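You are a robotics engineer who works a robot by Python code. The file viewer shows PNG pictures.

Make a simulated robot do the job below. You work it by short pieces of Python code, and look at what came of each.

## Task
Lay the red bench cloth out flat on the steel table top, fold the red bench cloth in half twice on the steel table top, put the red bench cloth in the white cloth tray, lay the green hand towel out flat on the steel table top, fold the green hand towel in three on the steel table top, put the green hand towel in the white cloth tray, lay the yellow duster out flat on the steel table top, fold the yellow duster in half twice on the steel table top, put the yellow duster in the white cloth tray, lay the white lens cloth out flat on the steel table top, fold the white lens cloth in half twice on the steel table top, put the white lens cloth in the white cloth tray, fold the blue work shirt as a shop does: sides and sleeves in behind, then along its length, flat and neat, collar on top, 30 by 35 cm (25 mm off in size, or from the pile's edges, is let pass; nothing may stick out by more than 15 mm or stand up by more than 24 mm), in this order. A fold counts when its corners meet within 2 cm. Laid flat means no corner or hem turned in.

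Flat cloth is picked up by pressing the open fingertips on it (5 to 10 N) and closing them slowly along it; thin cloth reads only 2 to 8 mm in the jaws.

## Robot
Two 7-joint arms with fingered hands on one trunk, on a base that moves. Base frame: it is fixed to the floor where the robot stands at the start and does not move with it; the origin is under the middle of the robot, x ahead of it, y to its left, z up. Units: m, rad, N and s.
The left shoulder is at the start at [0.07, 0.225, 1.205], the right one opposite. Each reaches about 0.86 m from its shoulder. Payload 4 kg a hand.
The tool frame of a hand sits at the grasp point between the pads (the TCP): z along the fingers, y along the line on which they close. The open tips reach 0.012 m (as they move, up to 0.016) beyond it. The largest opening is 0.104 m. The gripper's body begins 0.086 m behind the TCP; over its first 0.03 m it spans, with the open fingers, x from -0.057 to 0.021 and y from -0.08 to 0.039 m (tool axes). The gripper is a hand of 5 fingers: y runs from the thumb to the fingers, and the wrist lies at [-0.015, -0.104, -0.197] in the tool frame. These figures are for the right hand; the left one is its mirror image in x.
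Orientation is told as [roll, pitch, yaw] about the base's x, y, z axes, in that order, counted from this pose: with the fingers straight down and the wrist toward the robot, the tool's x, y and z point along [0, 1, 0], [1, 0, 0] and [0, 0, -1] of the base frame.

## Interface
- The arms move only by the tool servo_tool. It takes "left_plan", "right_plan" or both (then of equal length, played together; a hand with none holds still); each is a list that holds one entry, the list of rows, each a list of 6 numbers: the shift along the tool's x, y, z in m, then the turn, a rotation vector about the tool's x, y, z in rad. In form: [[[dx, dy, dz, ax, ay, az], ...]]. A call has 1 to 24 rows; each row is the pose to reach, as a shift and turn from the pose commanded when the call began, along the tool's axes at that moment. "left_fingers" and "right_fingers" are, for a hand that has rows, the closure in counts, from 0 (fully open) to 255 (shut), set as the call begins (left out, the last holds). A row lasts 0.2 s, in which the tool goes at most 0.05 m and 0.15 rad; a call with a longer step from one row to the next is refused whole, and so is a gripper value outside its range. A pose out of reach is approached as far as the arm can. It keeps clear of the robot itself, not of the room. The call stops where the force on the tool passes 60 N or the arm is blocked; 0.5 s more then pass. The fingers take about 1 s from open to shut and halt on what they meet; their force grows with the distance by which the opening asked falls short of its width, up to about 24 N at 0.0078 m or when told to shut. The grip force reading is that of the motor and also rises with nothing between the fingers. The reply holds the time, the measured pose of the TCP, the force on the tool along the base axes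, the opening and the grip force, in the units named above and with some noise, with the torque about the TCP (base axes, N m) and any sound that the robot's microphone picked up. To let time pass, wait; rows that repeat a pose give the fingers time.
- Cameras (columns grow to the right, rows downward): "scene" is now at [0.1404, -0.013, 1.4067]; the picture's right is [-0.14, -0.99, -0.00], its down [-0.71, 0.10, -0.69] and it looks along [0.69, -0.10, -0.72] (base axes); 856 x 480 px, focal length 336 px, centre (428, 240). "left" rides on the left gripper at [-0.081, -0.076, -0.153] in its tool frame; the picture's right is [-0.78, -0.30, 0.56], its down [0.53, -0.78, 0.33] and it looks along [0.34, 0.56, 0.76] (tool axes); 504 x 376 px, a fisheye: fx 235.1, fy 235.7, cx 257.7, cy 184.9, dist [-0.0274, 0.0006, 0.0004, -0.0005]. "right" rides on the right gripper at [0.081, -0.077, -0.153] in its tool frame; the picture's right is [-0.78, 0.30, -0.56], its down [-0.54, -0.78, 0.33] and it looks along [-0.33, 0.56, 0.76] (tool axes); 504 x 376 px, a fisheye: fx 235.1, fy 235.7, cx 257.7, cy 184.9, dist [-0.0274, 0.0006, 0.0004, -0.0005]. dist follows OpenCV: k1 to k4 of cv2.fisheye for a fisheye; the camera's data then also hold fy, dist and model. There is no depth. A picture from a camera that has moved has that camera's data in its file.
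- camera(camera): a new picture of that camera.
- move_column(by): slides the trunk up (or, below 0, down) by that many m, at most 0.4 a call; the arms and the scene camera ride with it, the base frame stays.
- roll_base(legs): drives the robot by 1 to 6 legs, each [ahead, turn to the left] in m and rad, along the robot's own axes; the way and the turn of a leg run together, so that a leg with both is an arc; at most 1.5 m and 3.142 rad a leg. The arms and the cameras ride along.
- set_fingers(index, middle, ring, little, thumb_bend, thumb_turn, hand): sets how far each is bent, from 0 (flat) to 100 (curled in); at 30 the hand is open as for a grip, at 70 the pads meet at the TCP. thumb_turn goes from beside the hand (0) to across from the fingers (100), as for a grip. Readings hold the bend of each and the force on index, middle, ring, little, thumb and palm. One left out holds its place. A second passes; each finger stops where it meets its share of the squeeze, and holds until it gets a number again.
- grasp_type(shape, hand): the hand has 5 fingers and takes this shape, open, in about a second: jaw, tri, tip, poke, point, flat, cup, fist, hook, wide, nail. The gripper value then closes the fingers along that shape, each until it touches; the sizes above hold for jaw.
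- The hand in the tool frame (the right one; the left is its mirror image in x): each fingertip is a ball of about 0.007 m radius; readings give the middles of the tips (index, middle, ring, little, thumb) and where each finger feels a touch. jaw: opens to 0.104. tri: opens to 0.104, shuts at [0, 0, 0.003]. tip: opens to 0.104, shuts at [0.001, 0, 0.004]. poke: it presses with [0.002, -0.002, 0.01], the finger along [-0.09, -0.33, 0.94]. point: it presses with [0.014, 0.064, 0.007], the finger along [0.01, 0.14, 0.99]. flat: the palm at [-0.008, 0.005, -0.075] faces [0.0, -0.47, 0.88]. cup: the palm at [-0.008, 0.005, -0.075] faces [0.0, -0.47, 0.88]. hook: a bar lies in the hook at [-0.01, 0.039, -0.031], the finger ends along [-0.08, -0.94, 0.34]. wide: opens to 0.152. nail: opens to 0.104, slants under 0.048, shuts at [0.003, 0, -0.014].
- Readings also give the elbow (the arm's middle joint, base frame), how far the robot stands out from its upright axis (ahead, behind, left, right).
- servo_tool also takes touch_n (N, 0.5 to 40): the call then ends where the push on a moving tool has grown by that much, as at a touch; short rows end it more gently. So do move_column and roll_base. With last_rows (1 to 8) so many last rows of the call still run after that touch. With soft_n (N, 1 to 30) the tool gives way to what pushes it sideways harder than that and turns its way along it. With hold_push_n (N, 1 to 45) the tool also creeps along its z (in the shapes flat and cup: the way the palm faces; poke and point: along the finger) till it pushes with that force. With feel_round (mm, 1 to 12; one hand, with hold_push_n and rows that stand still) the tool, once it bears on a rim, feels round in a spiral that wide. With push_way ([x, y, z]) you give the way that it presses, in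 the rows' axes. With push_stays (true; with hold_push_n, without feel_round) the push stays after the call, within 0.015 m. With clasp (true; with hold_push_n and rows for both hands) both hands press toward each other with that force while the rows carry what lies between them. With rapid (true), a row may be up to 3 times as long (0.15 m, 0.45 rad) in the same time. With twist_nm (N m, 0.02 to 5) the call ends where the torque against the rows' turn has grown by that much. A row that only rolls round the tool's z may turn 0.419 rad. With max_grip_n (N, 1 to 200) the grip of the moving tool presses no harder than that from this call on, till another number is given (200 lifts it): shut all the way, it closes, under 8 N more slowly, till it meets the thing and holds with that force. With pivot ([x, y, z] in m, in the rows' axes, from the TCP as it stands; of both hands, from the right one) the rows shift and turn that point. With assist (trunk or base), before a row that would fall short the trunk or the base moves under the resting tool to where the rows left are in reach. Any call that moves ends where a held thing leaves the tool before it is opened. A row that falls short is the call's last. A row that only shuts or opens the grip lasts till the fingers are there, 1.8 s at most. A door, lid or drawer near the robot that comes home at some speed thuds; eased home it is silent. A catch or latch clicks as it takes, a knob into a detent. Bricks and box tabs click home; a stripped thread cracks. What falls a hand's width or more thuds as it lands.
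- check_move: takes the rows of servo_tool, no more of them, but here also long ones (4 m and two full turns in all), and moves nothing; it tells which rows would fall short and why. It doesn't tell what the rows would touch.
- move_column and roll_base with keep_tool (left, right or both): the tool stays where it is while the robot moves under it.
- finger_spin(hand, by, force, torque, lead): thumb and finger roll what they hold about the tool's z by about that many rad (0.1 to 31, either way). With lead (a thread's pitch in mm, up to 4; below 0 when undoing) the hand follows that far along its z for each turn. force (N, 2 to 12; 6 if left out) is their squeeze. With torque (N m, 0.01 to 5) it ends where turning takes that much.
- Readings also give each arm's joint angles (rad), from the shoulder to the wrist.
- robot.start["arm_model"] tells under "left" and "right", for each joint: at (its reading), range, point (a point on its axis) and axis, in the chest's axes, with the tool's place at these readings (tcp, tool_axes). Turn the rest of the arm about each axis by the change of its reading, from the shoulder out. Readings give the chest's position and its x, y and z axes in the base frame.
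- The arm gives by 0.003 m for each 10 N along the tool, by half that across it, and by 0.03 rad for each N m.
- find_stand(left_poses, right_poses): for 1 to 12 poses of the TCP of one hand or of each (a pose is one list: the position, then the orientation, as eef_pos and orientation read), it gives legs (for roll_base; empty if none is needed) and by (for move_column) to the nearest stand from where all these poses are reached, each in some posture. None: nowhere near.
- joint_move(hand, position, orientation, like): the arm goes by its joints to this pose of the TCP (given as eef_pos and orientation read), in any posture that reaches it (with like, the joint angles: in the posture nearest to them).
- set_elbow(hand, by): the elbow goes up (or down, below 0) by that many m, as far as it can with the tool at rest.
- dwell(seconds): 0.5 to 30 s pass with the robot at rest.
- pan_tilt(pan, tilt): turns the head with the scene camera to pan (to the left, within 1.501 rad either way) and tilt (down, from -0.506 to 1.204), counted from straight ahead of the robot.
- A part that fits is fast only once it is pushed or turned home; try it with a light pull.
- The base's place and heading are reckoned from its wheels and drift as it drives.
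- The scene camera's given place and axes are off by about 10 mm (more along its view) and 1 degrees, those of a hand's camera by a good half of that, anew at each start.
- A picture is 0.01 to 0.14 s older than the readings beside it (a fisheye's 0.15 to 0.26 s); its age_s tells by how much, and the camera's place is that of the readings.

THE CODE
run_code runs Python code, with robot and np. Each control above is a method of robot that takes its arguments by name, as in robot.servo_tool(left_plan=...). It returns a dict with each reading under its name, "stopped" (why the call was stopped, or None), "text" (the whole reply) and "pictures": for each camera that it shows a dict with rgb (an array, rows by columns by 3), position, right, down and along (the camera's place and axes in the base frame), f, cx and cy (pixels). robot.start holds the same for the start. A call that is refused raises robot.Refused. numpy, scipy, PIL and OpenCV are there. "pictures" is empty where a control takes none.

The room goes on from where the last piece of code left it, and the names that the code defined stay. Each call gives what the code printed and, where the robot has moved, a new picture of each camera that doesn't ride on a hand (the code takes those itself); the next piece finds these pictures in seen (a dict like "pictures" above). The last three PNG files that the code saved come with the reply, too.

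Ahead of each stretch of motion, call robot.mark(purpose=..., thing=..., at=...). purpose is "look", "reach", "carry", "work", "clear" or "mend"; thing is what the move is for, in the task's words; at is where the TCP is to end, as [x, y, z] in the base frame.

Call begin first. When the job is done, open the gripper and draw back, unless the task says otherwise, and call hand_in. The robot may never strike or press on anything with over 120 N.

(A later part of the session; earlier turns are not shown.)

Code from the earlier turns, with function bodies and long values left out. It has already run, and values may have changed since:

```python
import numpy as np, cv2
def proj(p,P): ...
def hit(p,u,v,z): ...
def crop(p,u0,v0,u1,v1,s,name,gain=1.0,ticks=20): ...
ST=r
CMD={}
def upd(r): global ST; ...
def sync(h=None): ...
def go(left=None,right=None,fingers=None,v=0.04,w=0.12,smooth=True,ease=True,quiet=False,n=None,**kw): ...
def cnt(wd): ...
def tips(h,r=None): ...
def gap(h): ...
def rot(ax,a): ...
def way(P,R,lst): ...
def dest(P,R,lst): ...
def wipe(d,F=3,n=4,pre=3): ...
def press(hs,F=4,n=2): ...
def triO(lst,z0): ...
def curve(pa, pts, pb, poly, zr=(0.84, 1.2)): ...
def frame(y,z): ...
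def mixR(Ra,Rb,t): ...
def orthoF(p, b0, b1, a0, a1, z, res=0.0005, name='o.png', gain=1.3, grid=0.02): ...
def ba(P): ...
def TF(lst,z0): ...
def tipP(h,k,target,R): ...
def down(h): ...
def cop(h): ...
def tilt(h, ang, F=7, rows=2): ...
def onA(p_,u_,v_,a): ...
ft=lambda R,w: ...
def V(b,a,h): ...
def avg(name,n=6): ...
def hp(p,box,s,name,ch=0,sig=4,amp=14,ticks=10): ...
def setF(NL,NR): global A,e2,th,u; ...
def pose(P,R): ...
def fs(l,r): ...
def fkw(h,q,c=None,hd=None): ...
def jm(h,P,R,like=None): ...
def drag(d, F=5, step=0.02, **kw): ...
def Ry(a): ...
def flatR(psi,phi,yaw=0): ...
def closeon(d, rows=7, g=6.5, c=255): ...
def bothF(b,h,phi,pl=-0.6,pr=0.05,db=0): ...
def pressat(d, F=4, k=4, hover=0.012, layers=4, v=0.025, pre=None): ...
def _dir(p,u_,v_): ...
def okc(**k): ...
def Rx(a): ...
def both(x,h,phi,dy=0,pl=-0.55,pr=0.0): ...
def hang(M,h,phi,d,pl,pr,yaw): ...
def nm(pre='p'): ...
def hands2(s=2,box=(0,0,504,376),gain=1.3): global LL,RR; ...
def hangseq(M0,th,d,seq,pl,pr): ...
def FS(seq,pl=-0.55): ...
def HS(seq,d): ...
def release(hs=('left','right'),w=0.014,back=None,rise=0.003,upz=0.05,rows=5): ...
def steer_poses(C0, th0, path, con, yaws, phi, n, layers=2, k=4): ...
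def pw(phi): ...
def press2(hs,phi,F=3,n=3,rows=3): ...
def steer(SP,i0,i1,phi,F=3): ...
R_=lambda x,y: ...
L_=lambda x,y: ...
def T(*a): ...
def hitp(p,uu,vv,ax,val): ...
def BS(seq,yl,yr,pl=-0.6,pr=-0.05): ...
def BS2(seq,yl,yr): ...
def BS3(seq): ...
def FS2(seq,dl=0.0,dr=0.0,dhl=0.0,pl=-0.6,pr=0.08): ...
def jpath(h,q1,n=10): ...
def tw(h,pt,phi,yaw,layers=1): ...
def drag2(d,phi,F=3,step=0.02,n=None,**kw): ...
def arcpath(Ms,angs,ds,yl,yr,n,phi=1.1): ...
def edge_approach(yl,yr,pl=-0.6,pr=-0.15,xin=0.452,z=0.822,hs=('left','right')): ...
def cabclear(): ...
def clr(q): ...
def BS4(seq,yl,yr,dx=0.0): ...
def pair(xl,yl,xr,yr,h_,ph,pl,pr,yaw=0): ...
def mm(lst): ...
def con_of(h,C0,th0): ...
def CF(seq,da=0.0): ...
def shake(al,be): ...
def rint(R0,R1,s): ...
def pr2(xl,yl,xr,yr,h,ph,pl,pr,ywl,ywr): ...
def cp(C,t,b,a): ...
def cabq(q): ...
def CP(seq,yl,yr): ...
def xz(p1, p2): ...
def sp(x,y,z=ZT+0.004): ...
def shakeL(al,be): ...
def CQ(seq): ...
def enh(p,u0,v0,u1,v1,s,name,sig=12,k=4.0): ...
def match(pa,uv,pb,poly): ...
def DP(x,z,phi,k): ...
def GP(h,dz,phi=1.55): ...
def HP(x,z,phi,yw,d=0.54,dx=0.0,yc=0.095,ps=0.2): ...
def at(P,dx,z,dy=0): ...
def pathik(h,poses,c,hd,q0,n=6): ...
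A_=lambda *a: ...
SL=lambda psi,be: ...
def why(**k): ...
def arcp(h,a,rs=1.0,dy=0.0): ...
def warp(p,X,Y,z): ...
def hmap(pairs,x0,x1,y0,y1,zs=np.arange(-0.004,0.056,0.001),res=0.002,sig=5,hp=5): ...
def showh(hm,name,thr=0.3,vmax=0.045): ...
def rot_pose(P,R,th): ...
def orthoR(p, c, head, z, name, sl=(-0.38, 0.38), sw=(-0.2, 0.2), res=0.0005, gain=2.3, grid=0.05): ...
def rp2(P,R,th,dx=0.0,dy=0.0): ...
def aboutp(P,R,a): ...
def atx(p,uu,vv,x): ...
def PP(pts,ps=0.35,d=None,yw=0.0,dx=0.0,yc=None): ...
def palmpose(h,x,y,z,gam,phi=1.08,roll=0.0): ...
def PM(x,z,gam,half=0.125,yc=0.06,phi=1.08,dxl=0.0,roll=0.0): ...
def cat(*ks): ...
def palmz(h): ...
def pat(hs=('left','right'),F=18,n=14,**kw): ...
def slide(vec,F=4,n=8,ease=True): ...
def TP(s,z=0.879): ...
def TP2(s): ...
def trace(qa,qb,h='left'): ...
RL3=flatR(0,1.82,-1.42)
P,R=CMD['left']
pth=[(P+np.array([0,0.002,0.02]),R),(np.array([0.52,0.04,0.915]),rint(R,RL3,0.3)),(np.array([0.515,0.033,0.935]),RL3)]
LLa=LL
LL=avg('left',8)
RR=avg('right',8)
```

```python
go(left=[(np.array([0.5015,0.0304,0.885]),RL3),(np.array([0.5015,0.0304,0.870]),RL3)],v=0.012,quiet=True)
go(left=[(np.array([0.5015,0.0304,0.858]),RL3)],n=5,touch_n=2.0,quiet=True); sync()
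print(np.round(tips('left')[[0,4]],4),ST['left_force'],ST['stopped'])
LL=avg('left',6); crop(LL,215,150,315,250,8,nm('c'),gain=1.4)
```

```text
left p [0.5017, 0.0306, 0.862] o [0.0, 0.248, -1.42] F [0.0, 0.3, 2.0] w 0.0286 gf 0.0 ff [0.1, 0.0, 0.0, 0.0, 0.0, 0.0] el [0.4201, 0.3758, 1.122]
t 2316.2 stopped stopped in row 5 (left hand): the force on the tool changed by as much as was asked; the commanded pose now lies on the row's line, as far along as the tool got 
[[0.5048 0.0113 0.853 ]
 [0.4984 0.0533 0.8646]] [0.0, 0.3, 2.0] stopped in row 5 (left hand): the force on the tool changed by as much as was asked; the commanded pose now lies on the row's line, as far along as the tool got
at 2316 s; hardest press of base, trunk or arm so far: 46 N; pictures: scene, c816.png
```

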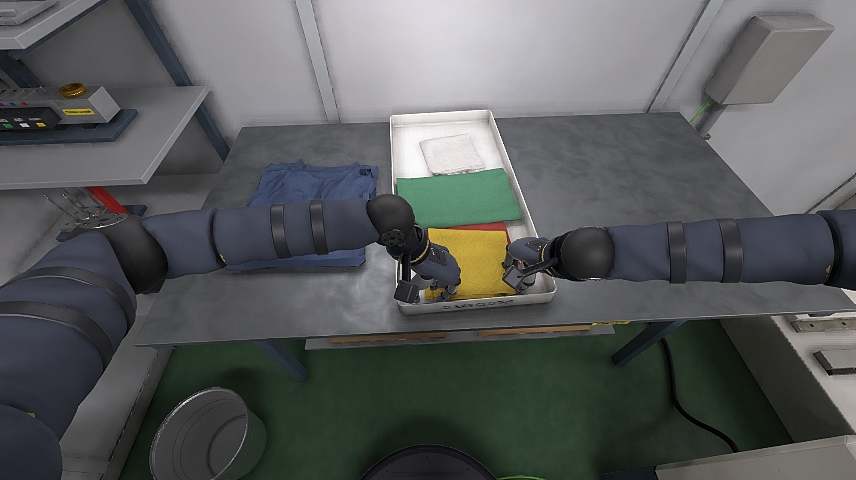

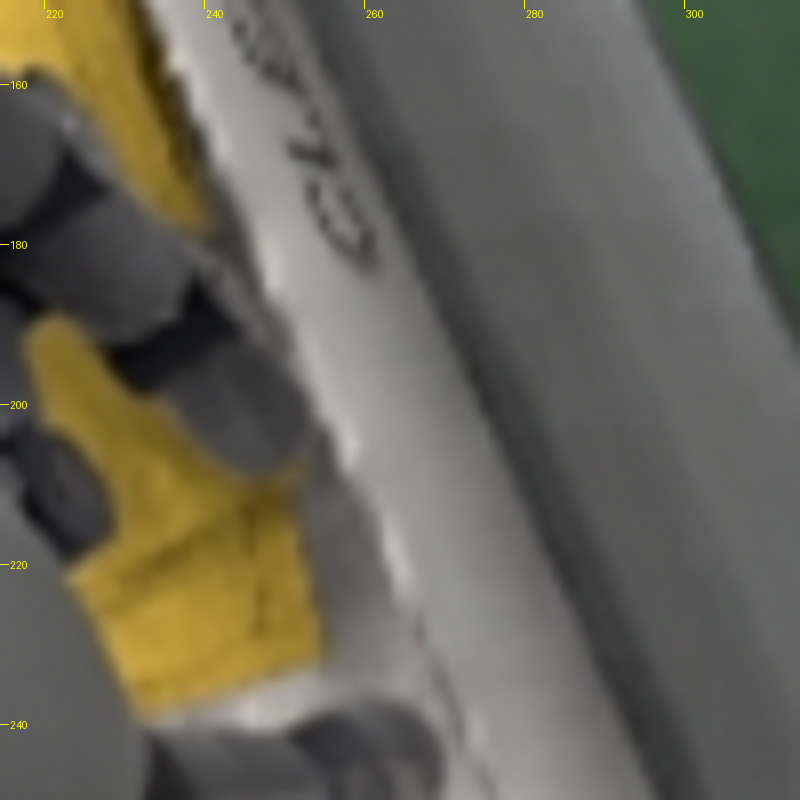

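```python
P,R=CMD['left']
b0=hit(LL,255.5,232,0.848)
go(left=[(P+np.array([0.0,0.010,0.0006]),R)],n=6,quiet=True)
print(np.round(tips('left')[[0,4]],4),ST['left_force'])
LL=avg('left',6);RR=avg('right',6); crop(LL,205,150,305,250,8,nm('c'),gain=1.4); crop(RR,70,50,300,260,5,nm('c'),gain=1.4)
print(np.round(b0,4),proj(LL,b0))
```

```text
[[0.504  0.0198 0.8537]
 [0.4974 0.0642 0.8656]] [-0.9, 0.3, 0.4]
[0.5065 0.04   0.848 ] [252.9497 220.3371]
at 2318 s; hardest press of base, trunk or arm so far: 46 N; pictures: scene, c817.png, c818.png
```

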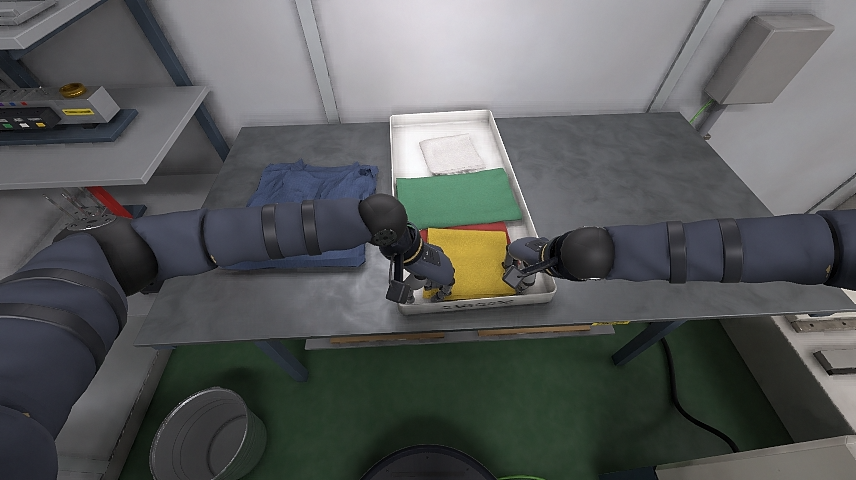

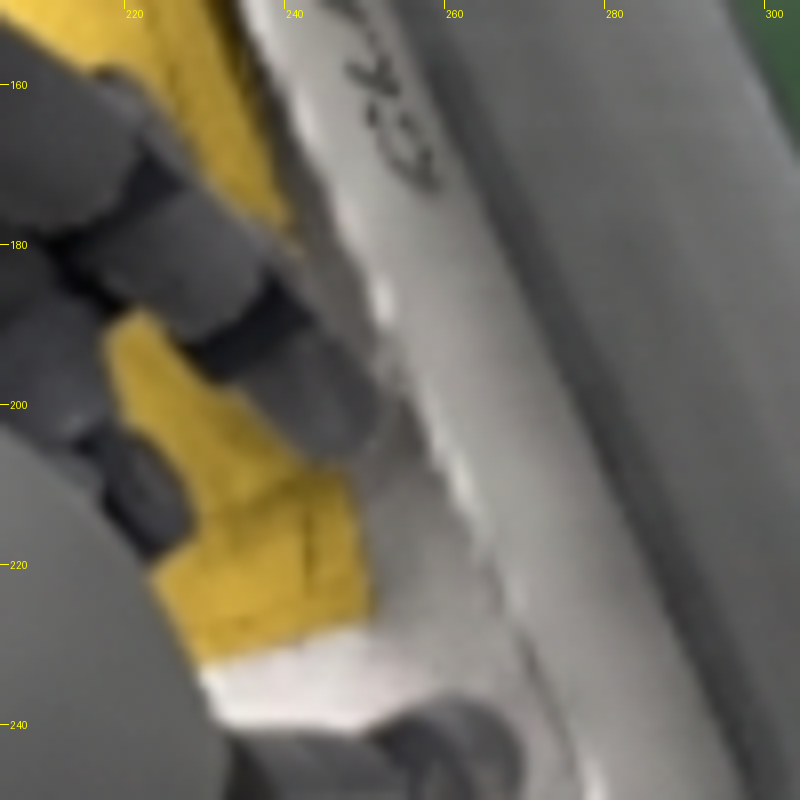

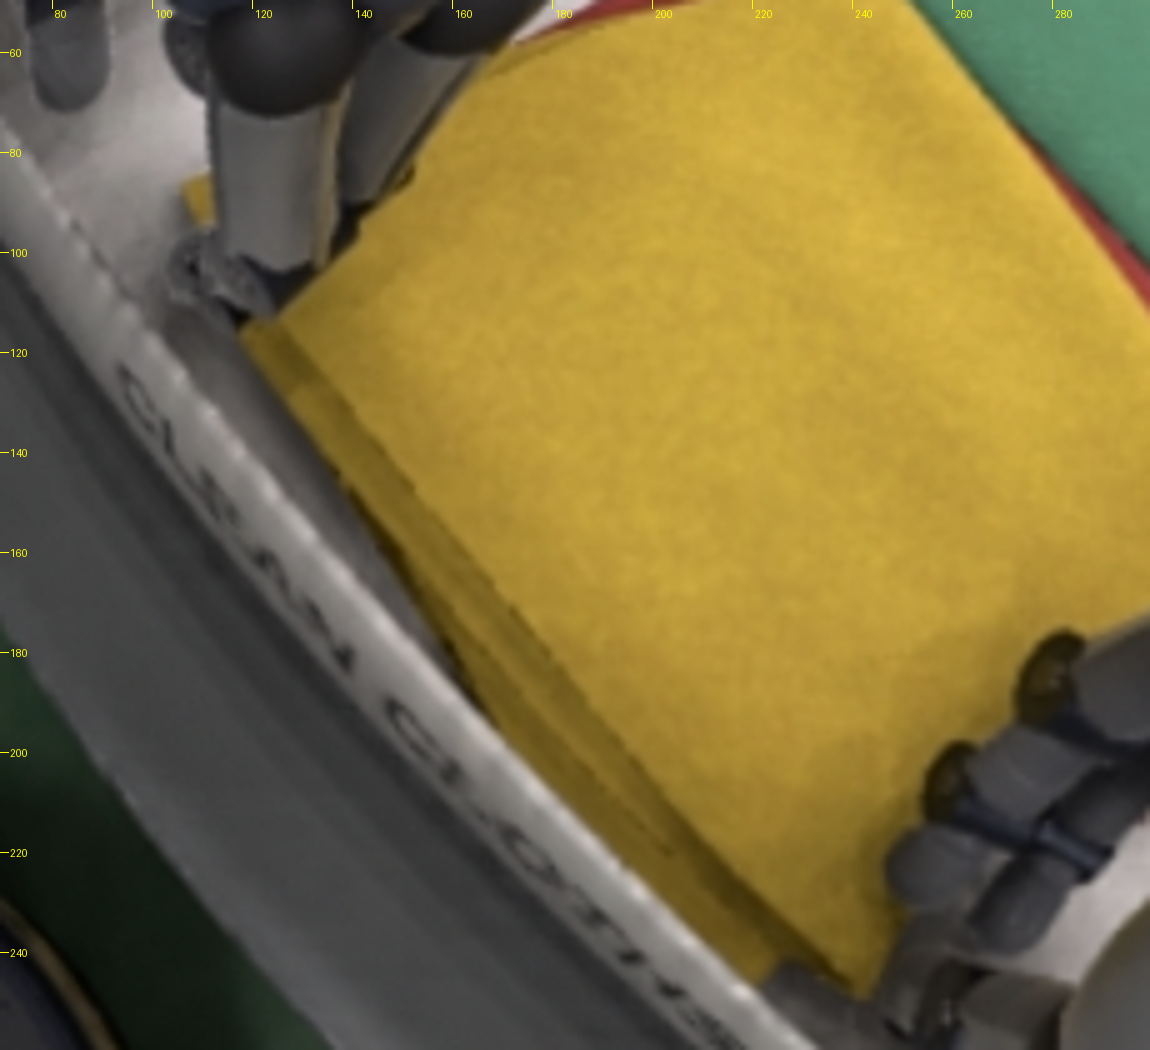

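```python
b1=hit(LL,251.8,227,0.848); print(np.round(b1,4))
P,R=CMD['left']
go(left=[(P+np.array([0.0,0.006,-0.0004]),R)],n=5,quiet=True)
print(np.round(tips('left')[[0,4]],4),ST['left_force'],ST['right_force'])
LL=avg('left',8);RR=avg('right',6); crop(LL,205,150,305,250,8,nm('c'),gain=1.4); crop(RR,70,50,300,260,5,nm('c'),gain=1.4)
print(proj(LL,b1))
```

```text
[0.5098 0.0454 0.848 ]
[[0.5034 0.0277 0.8522]
 [0.4967 0.0703 0.8641]] [-0.9, -1.2, 1.6] [0.9, 0.0, 0.4]
[247.8375 222.482 ]
at 2319 s; hardest press of base, trunk or arm so far: 46 N; pictures: scene, c819.png, c820.png
```

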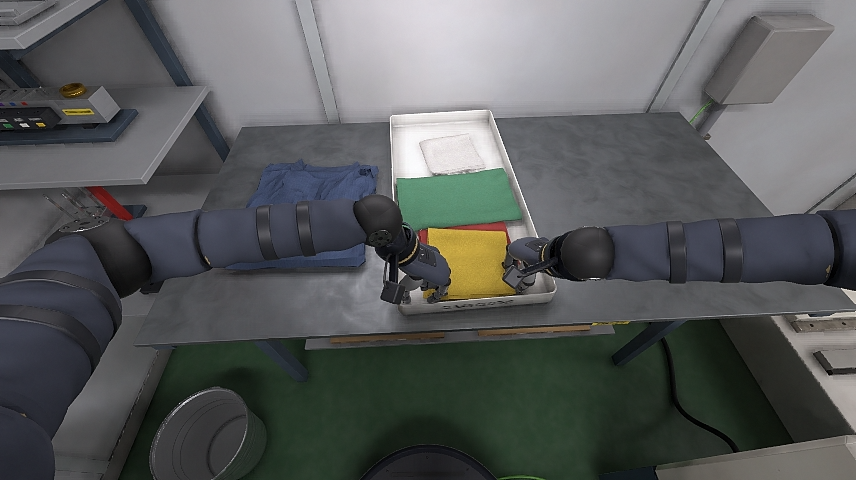

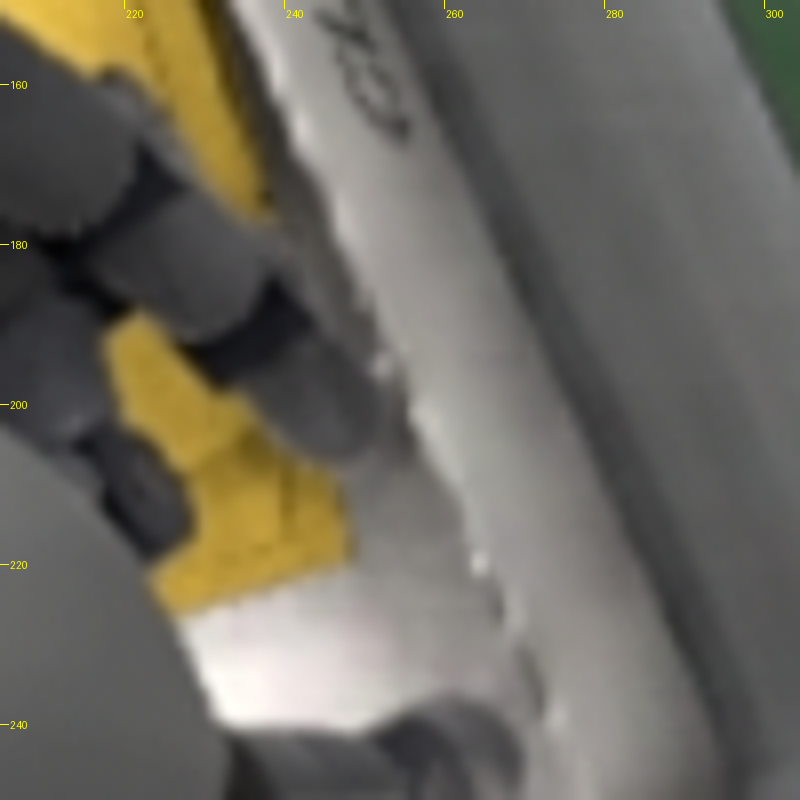

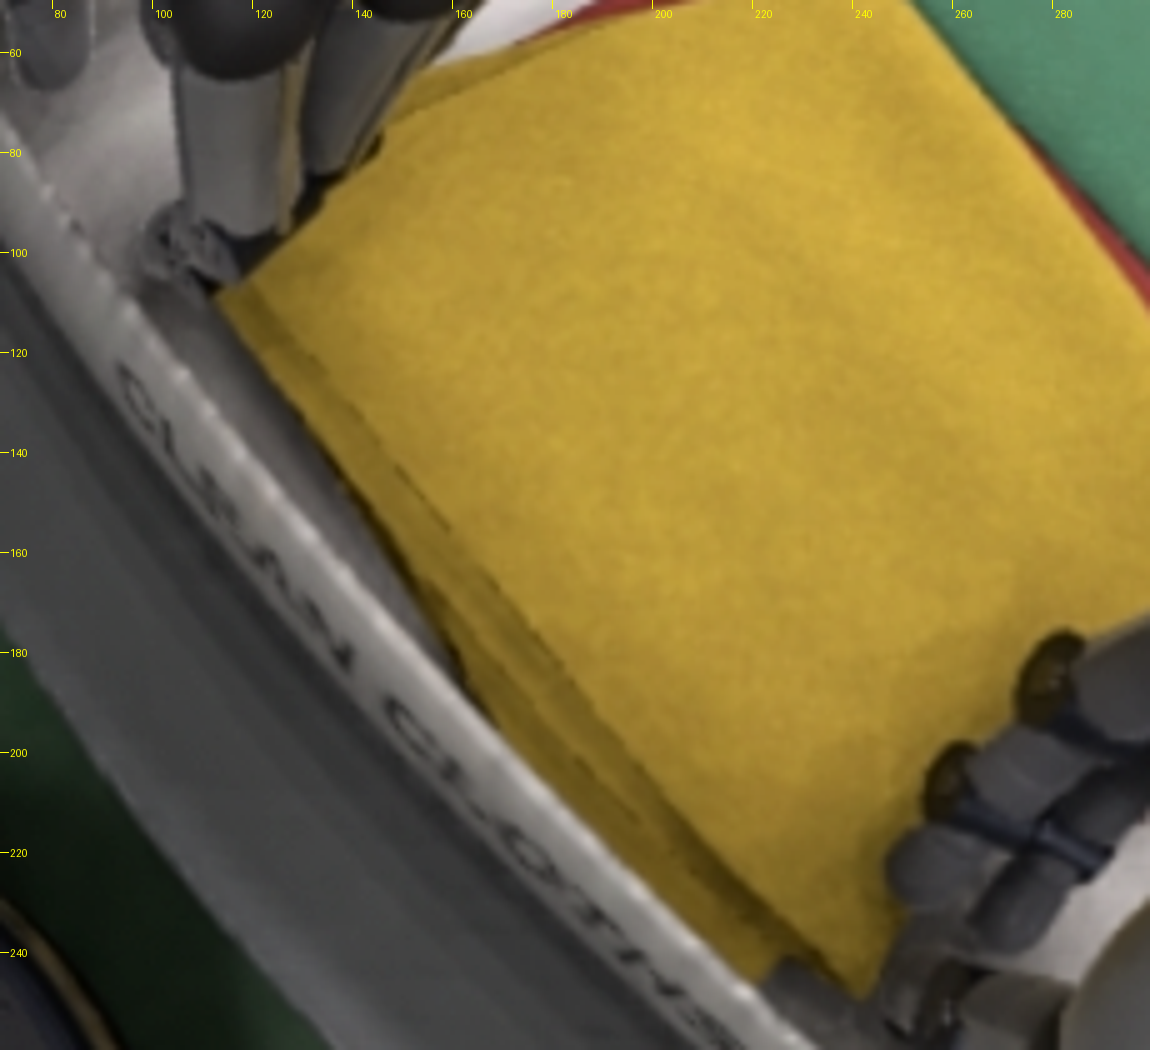

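```python
P,R=CMD['left']
go(left=[(P+np.array([0.0,0.0,0.012]),R),(P+np.array([0.006,-0.012,0.032]),R)],v=0.01,quiet=True)
LL=avg('left',10);RR=avg('right',8); crop(LL,215,150,315,250,10,nm('c'),gain=1.4); crop(RR,70,50,300,260,5,nm('c'),gain=1.4)
print(np.round(tips('left')[[0,4]],4))
```

```text
[[0.5101 0.0162 0.8848]
 [0.5034 0.0588 0.8968]]
at 2320 s; hardest press of base, trunk or arm so far: 46 N; pictures: scene, c821.png, c822.png
```

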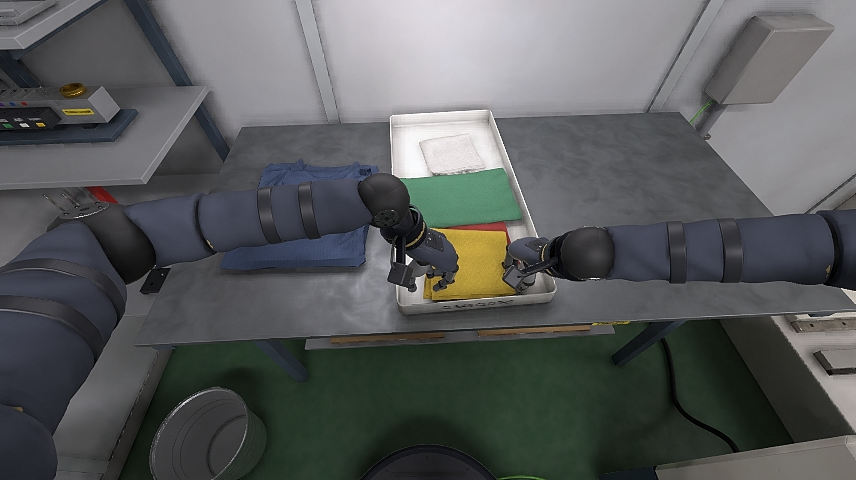

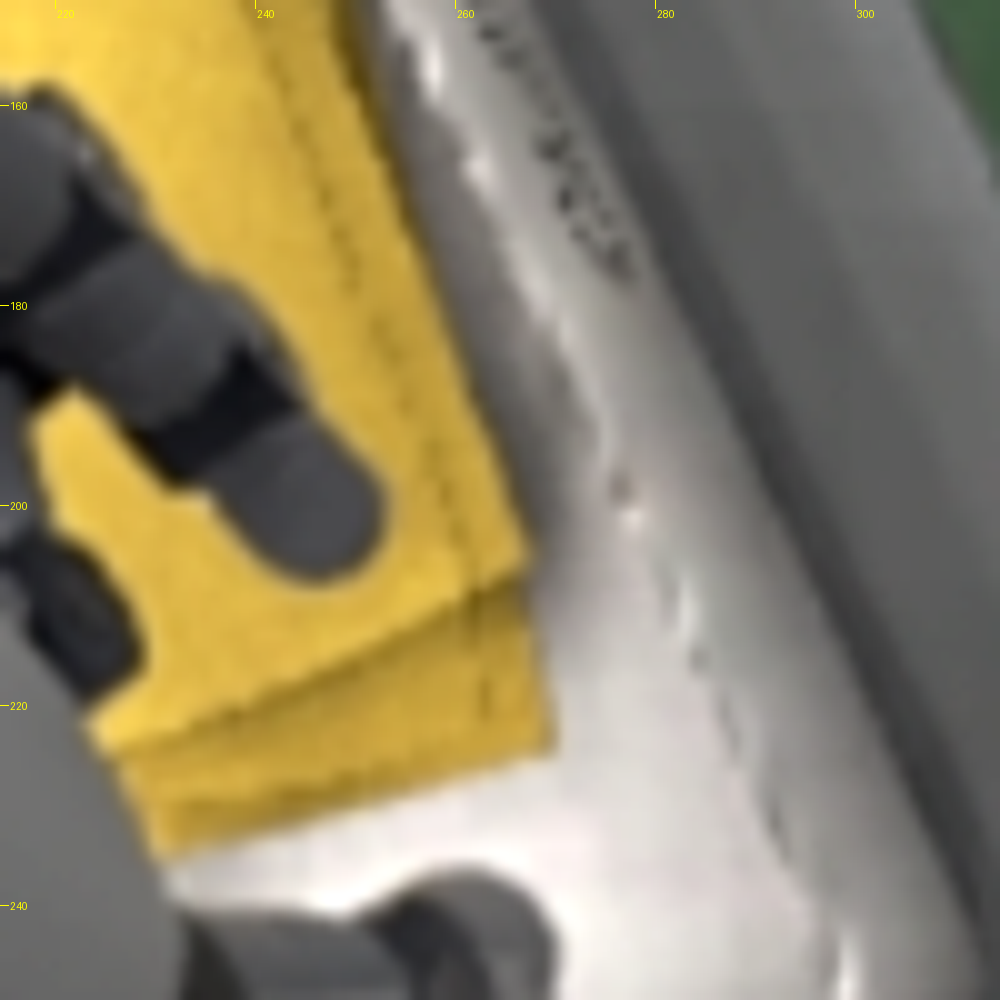

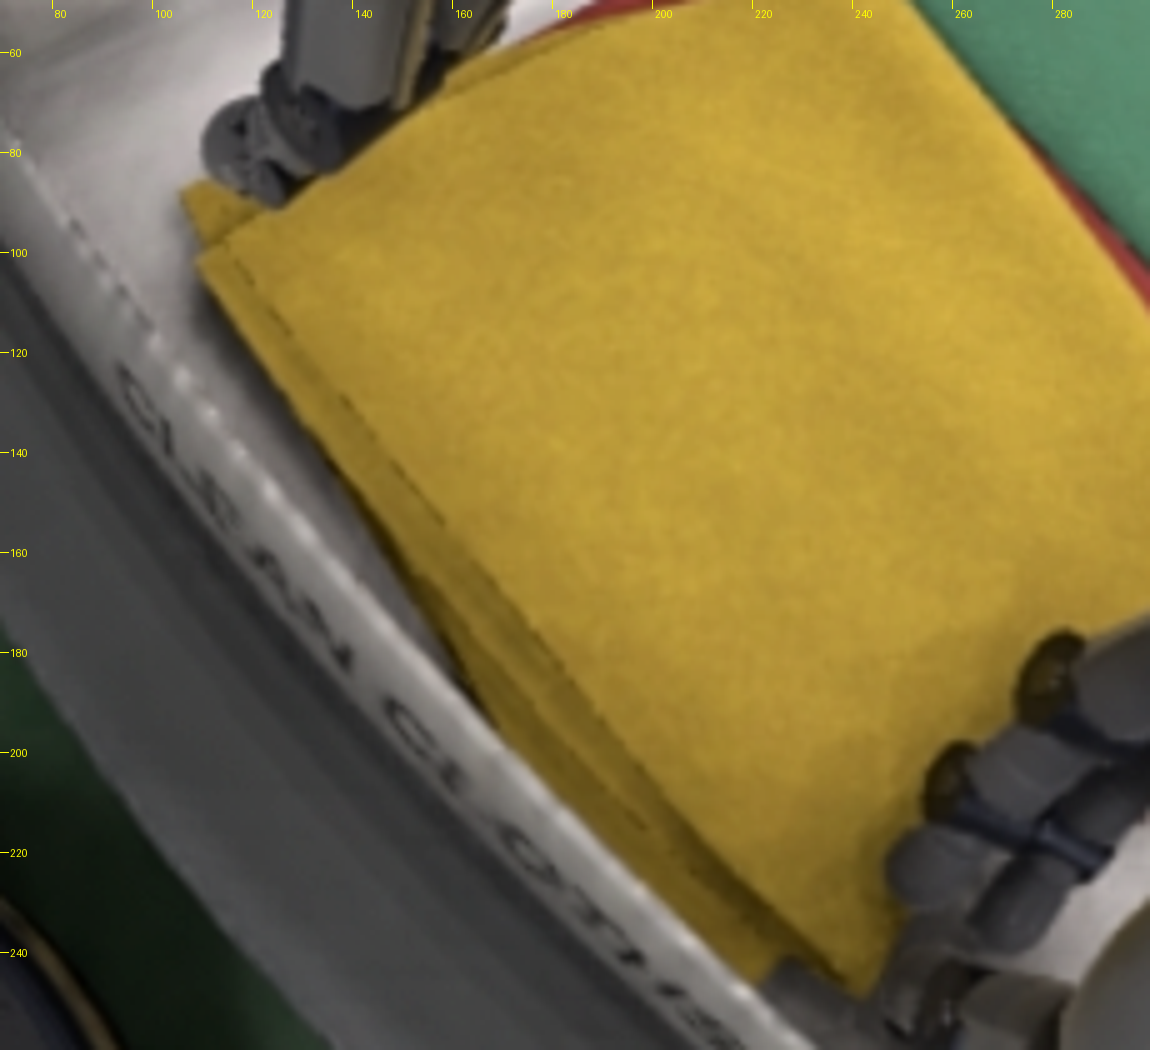

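```python
a=hit(LL,270.3,224.6,0.848); b=hit(LL,267.5,206,0.853); c_=hit(LL,261.5,208,0.8555)
print(np.round(a,4),np.round(b,4),np.round(c_,4),np.linalg.norm(a-b),np.linalg.norm(a-c_))
a2=hit(RR,105.3,87.3,0.848); b2=hit(RR,108.8,101.5,0.853); print(np.round(a2,4),np.round(b2,4),np.linalg.norm(a2-b2))
# lower half's exposed strip, upper half's near edge (right camera)
for nme,(x,y,z) in dict(botR=(222,246,0.85),bot1=(190,215,0.85),bot2=(170,195,0.85),L3a=(222,237,0.854),L3b=(195,212,0.854),L3c=(170,183,0.854),topR=(243,249,0.853)).items(): print(nme,np.round(hit(RR,x,y,z),4))
```

```text
[0.5102 0.0402 0.848 ] [0.5044 0.0224 0.853 ] [0.5102 0.0223 0.8555] 0.01944791215779765 0.019422923021317907
[0.5105 0.0388 0.848 ] [0.5048 0.02   0.853 ] 0.020255635834060946
botR [ 0.5081 -0.1269  0.85  ]
bot1 [ 0.5049 -0.0931  0.85  ]
bot2 [ 0.5026 -0.0722  0.85  ]
L3a [ 0.5115 -0.121   0.854 ]
L3b [ 0.5081 -0.0936  0.854 ]
L3c [ 0.5071 -0.0656  0.854 ]
topR [ 0.5184 -0.1401  0.853 ]
at 2320 s; hardest press of base, trunk or arm so far: 46 N; pictures: none, as the robot has not moved
```

```python
P,R=CMD['right']
RL4=flatR(0,1.585,-1.854)
kR=[(P+np.array([0,0,0.012]),R),(P+np.array([0.002,-0.006,0.035]),R)]
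kL=[(np.array([0.509,0.029,0.890]),rint(CMD['left'][1],RL4,0.5)),(np.array([0.510,0.0255,0.878]),RL4)]
print(why(left=kL+[(np.array([0.510,0.0255,0.858]),RL4)],right=kR+[kR[-1]]))
if okc(left=kL,right=kR):
    go(left=kL,right=kR,fingers={'left':cnt(0.0145)},v=0.008,w=0.08,quiet=True)
LL=avg('left',10);RR=avg('right',8); crop(LL,205,150,315,260,9,nm('c'),gain=1.4); crop(RR,70,50,300,260,5,nm('c'),gain=1.4)
print(np.round(tips('left')[[0,4]],4),ST['left_bend'],ST['left_gripper_width'])
```

```text
[]
[[0.5057 0.0144 0.8745]
 [0.515  0.0415 0.8756]] [64.0, 93.0, 95.0, 96.0, 64.0, 100.0] 0.0144
at 2323 s; hardest press of base, trunk or arm so far: 46 N; pictures: scene, c823.png, c824.png
```

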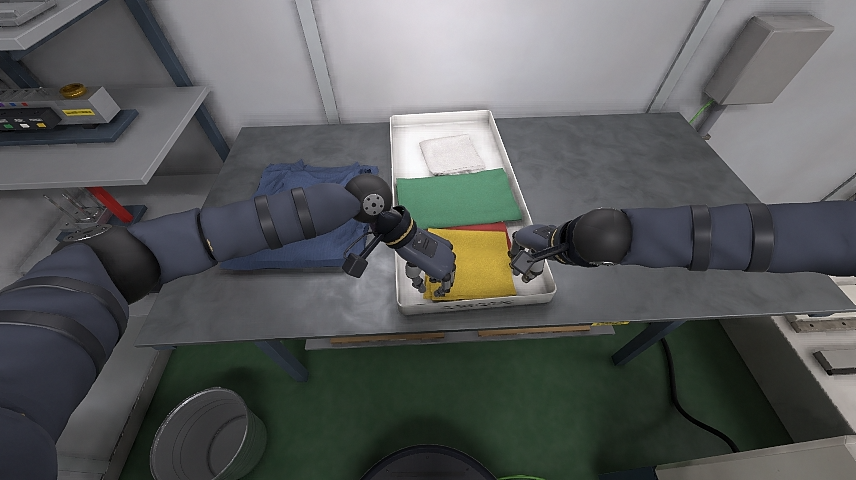

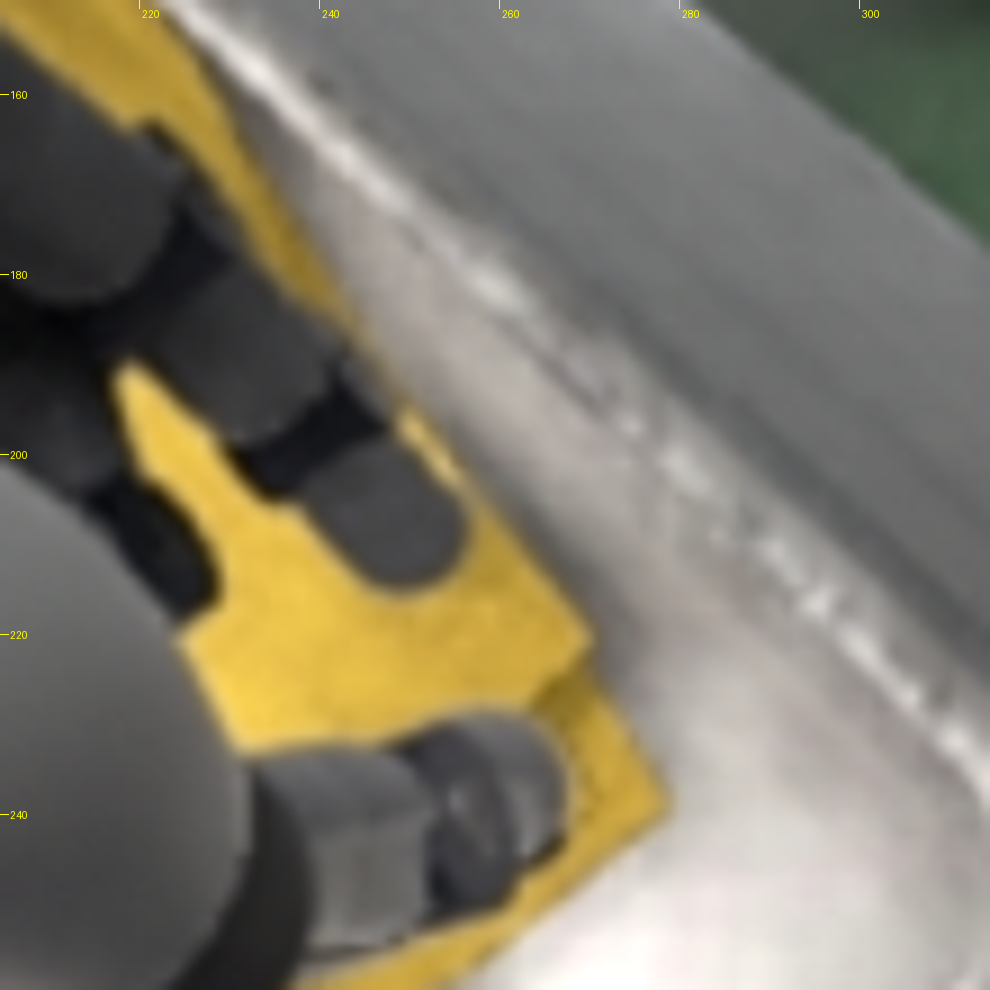

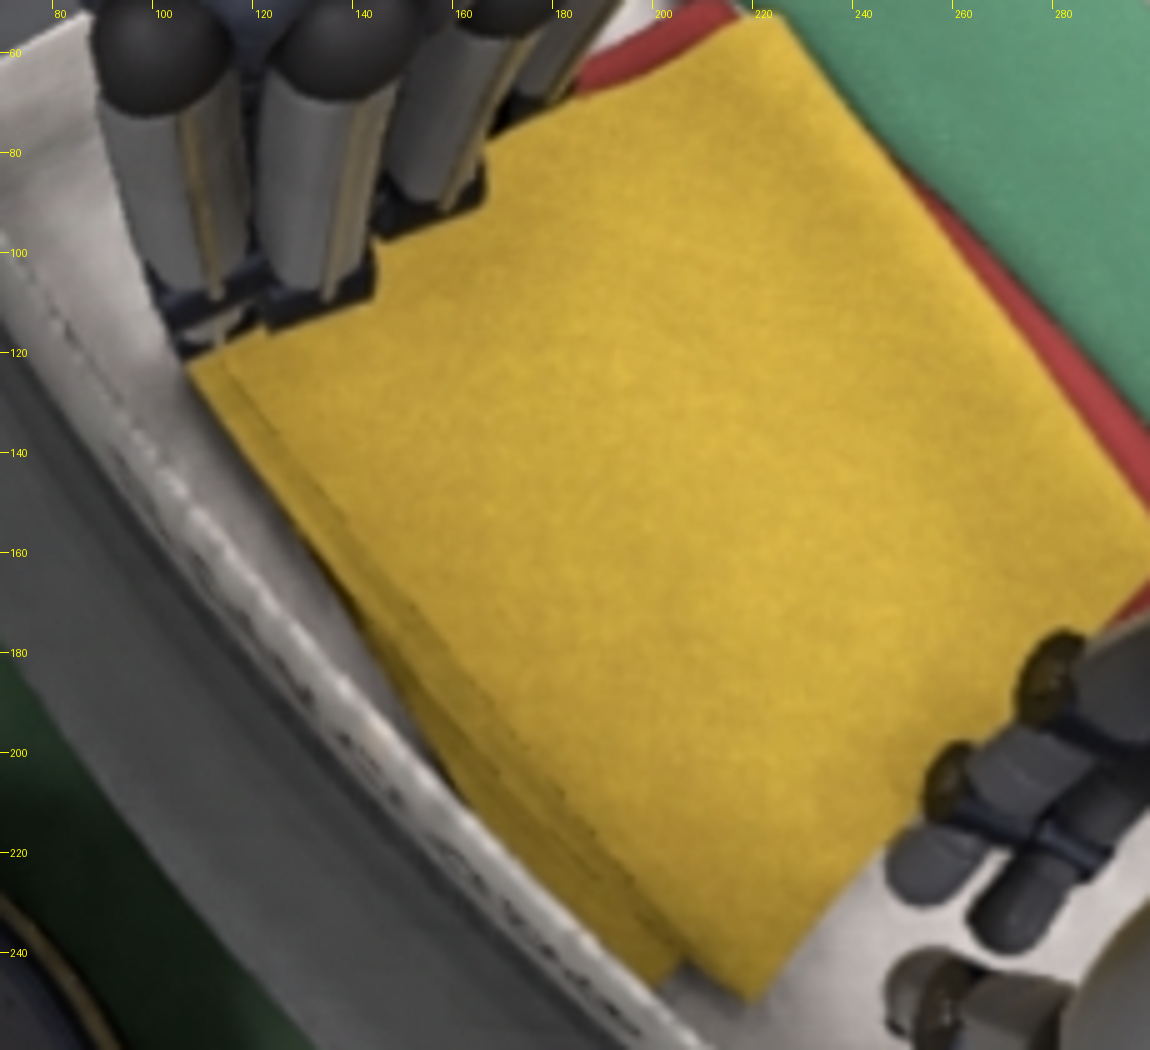

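```python
tp=tips('left'); print(proj(LL,tp[0]),proj(LL,tp[4]))
du=np.array([249,207.5])-proj(LL,tp[0]); print(du)
for nme,(x,y,z) in dict(L1=(279.5,239.5,0.848),L3=(270.8,220.5,0.853)).items():
    print(nme,np.round(hit(LL,x,y,z),4),np.round(hit(LL,x-du[0],y-du[1],z),4))
```

```text
[248.4913 208.5663] [256.5507 237.5612]
[ 0.5087 -1.0663]
L1 [0.5089 0.0448 0.848 ] [0.5099 0.0452 0.848 ]
L3 [0.5026 0.027  0.853 ] [0.5036 0.0274 0.853 ]
at 2323 s; hardest press of base, trunk or arm so far: 46 N; pictures: none, as the robot has not moved
```

```python
P,R=CMD['left']
go(left=[(np.array([P[0],P[1]+0.0005,0.865]),R)],n=3,quiet=True)
go(left=[(np.array([P[0],P[1]+0.0005,0.8535]),R)],n=6,touch_n=2.5,quiet=True); sync()
print(np.round(tips('left')[[0,4]],4),ST['left_force'],ST['left_ft_torque'],ST['left_bend'])
LL=avg('left',10); crop(LL,205,165,305,265,9,nm('c'),gain=1.5)
```

```text
left p [0.5101, 0.0265, 0.8576] o [-0.002, 0.02, -1.853] F [-0.2, 0.0, 1.5] w 0.0133 gf 0.0 ff [0.0, 0.0, 0.1, 0.0, 0.0, 0.0] el [0.4037, 0.3881, 1.1039]
t 2325.2 stopped stopped in row 6 (left hand): the force on the tool changed by as much as was asked; the commanded pose now lies on the row's line, as far along as the tool got 
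[[0.5062 0.0142 0.8535]
 [0.5141 0.0407 0.8546]] [-0.2, 0.0, 1.5] [-0.03, 0.0, 0.0] [64.0, 93.0, 95.0, 96.0, 64.0, 100.0]
at 2325 s; hardest press of base, trunk or arm so far: 46 N; pictures: scene, c825.png
```

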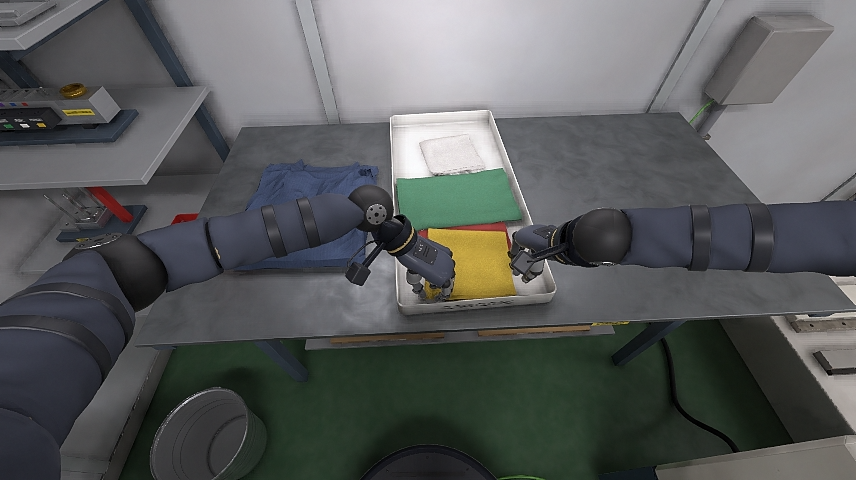

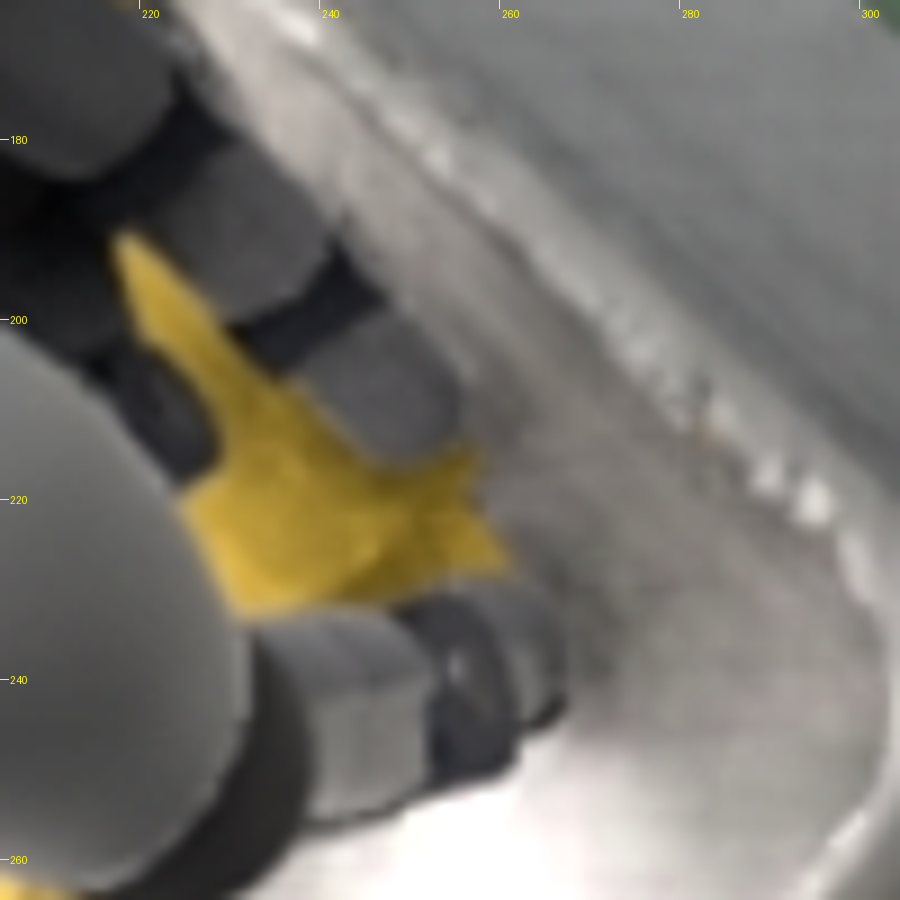

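```python
upd(robot.set_fingers(index=71.5,hand='left'))
print(np.round(tips('left')[[0,4]],4),ST['left_force'],ST['left_bend'])
LL=avg('left',10);RR=avg('right',8); crop(LL,205,165,305,265,9,nm('c'),gain=1.5); crop(RR,70,50,300,260,5,nm('c'),gain=1.4)
```

```text
[[0.5051 0.0225 0.8539]
 [0.5148 0.0425 0.854 ]] [-0.4, 0.0, 0.5] [70.0, 93.0, 95.0, 96.0, 64.0, 100.0]
at 2327 s; hardest press of base, trunk or arm so far: 46 N; pictures: scene, c826.png, c827.png
```

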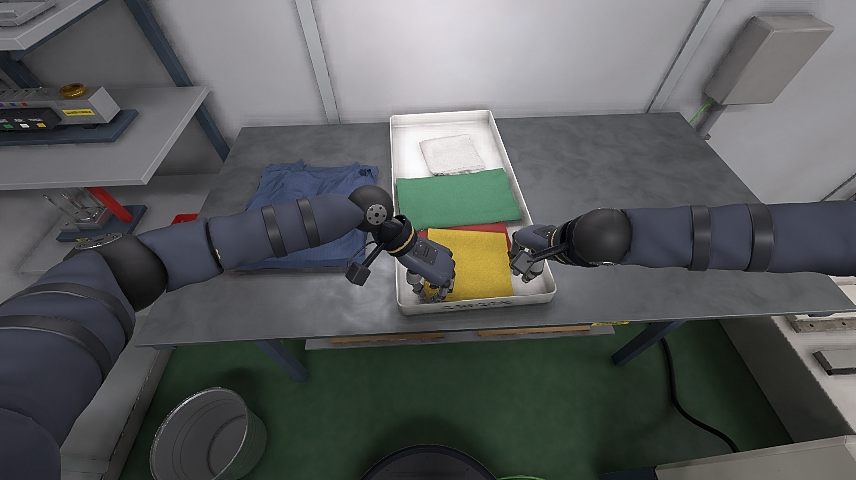

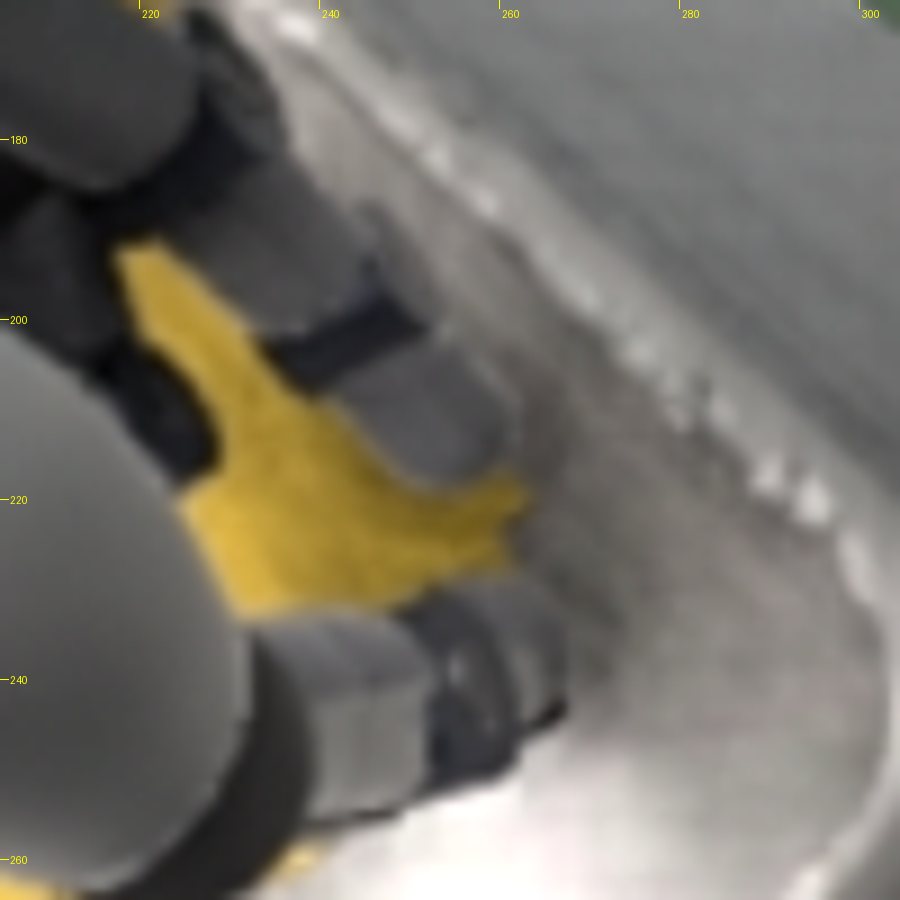

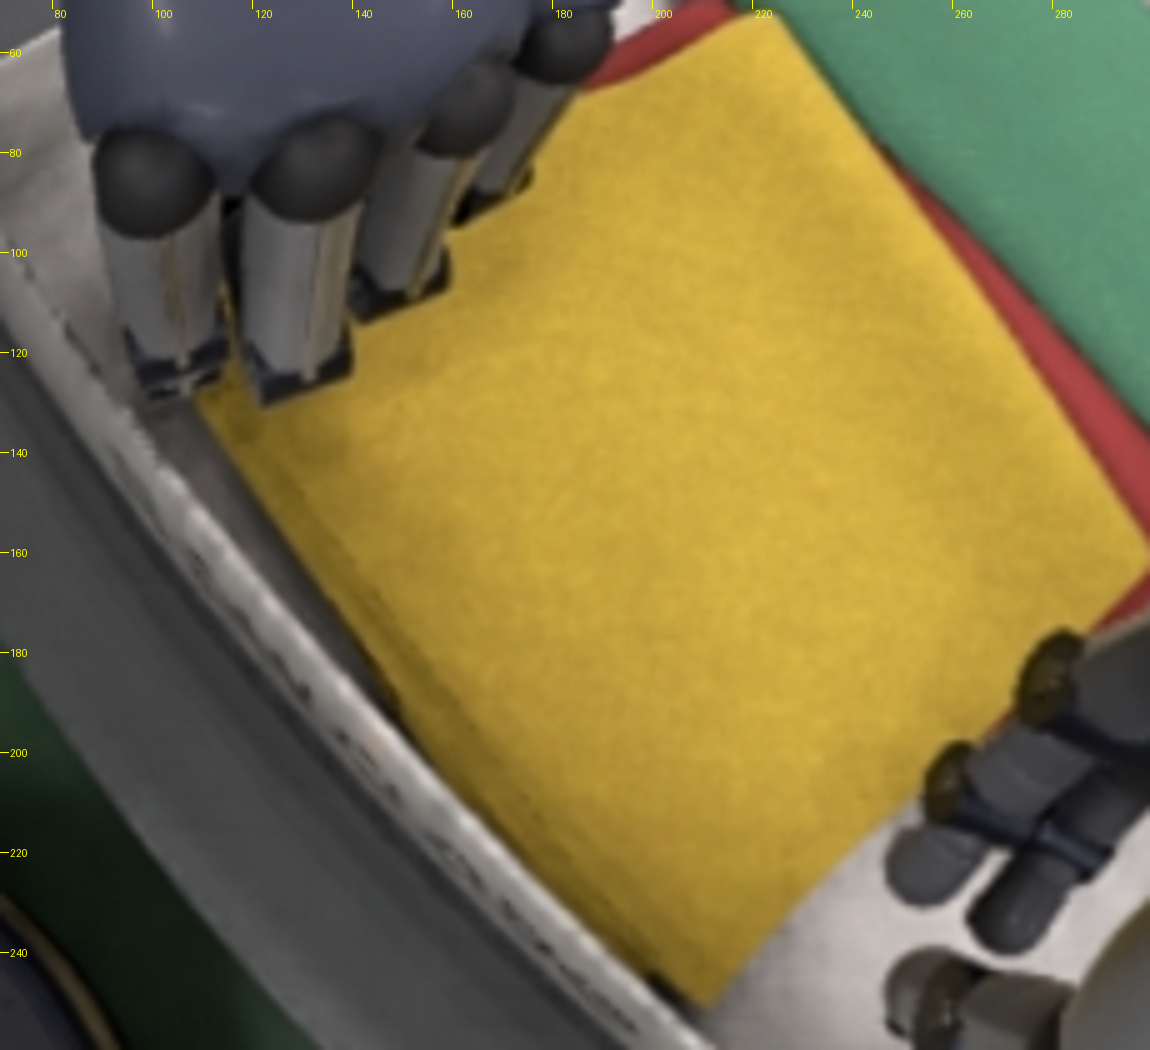

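```python
robot.mark(purpose='clear',thing='yellow duster',at=[0.52,0.02,0.93])
P,R=CMD['left']
go(left=[(P+np.array([0,0,0.015]),R),(P+np.array([0.008,-0.006,0.065]),R)],v=0.012,quiet=True)
LL=avg('left',10);RR=avg('right',8); crop(LL,240,175,330,265,10,nm('c'),gain=1.4); crop(RR,70,50,300,260,5,nm('c'),gain=1.4)
```

```text
left p [0.5102, 0.027, 0.8598] o [-0.003, 0.02, -1.853] F [0.3, 0.1, 0.1] w 0.0055 gf 0.1 ff [0.1, 0.0, 0.0, 0.1, 0.0, 0.0] el [0.4082, 0.3907, 1.1036]
t 2327.5 stopped stopped in row 3 (left hand): the held thing left the tool; the commanded pose is now the measured one
at 2327 s; hardest press of base, trunk or arm so far: 46 N; pictures: scene, c828.png, c829.png
```

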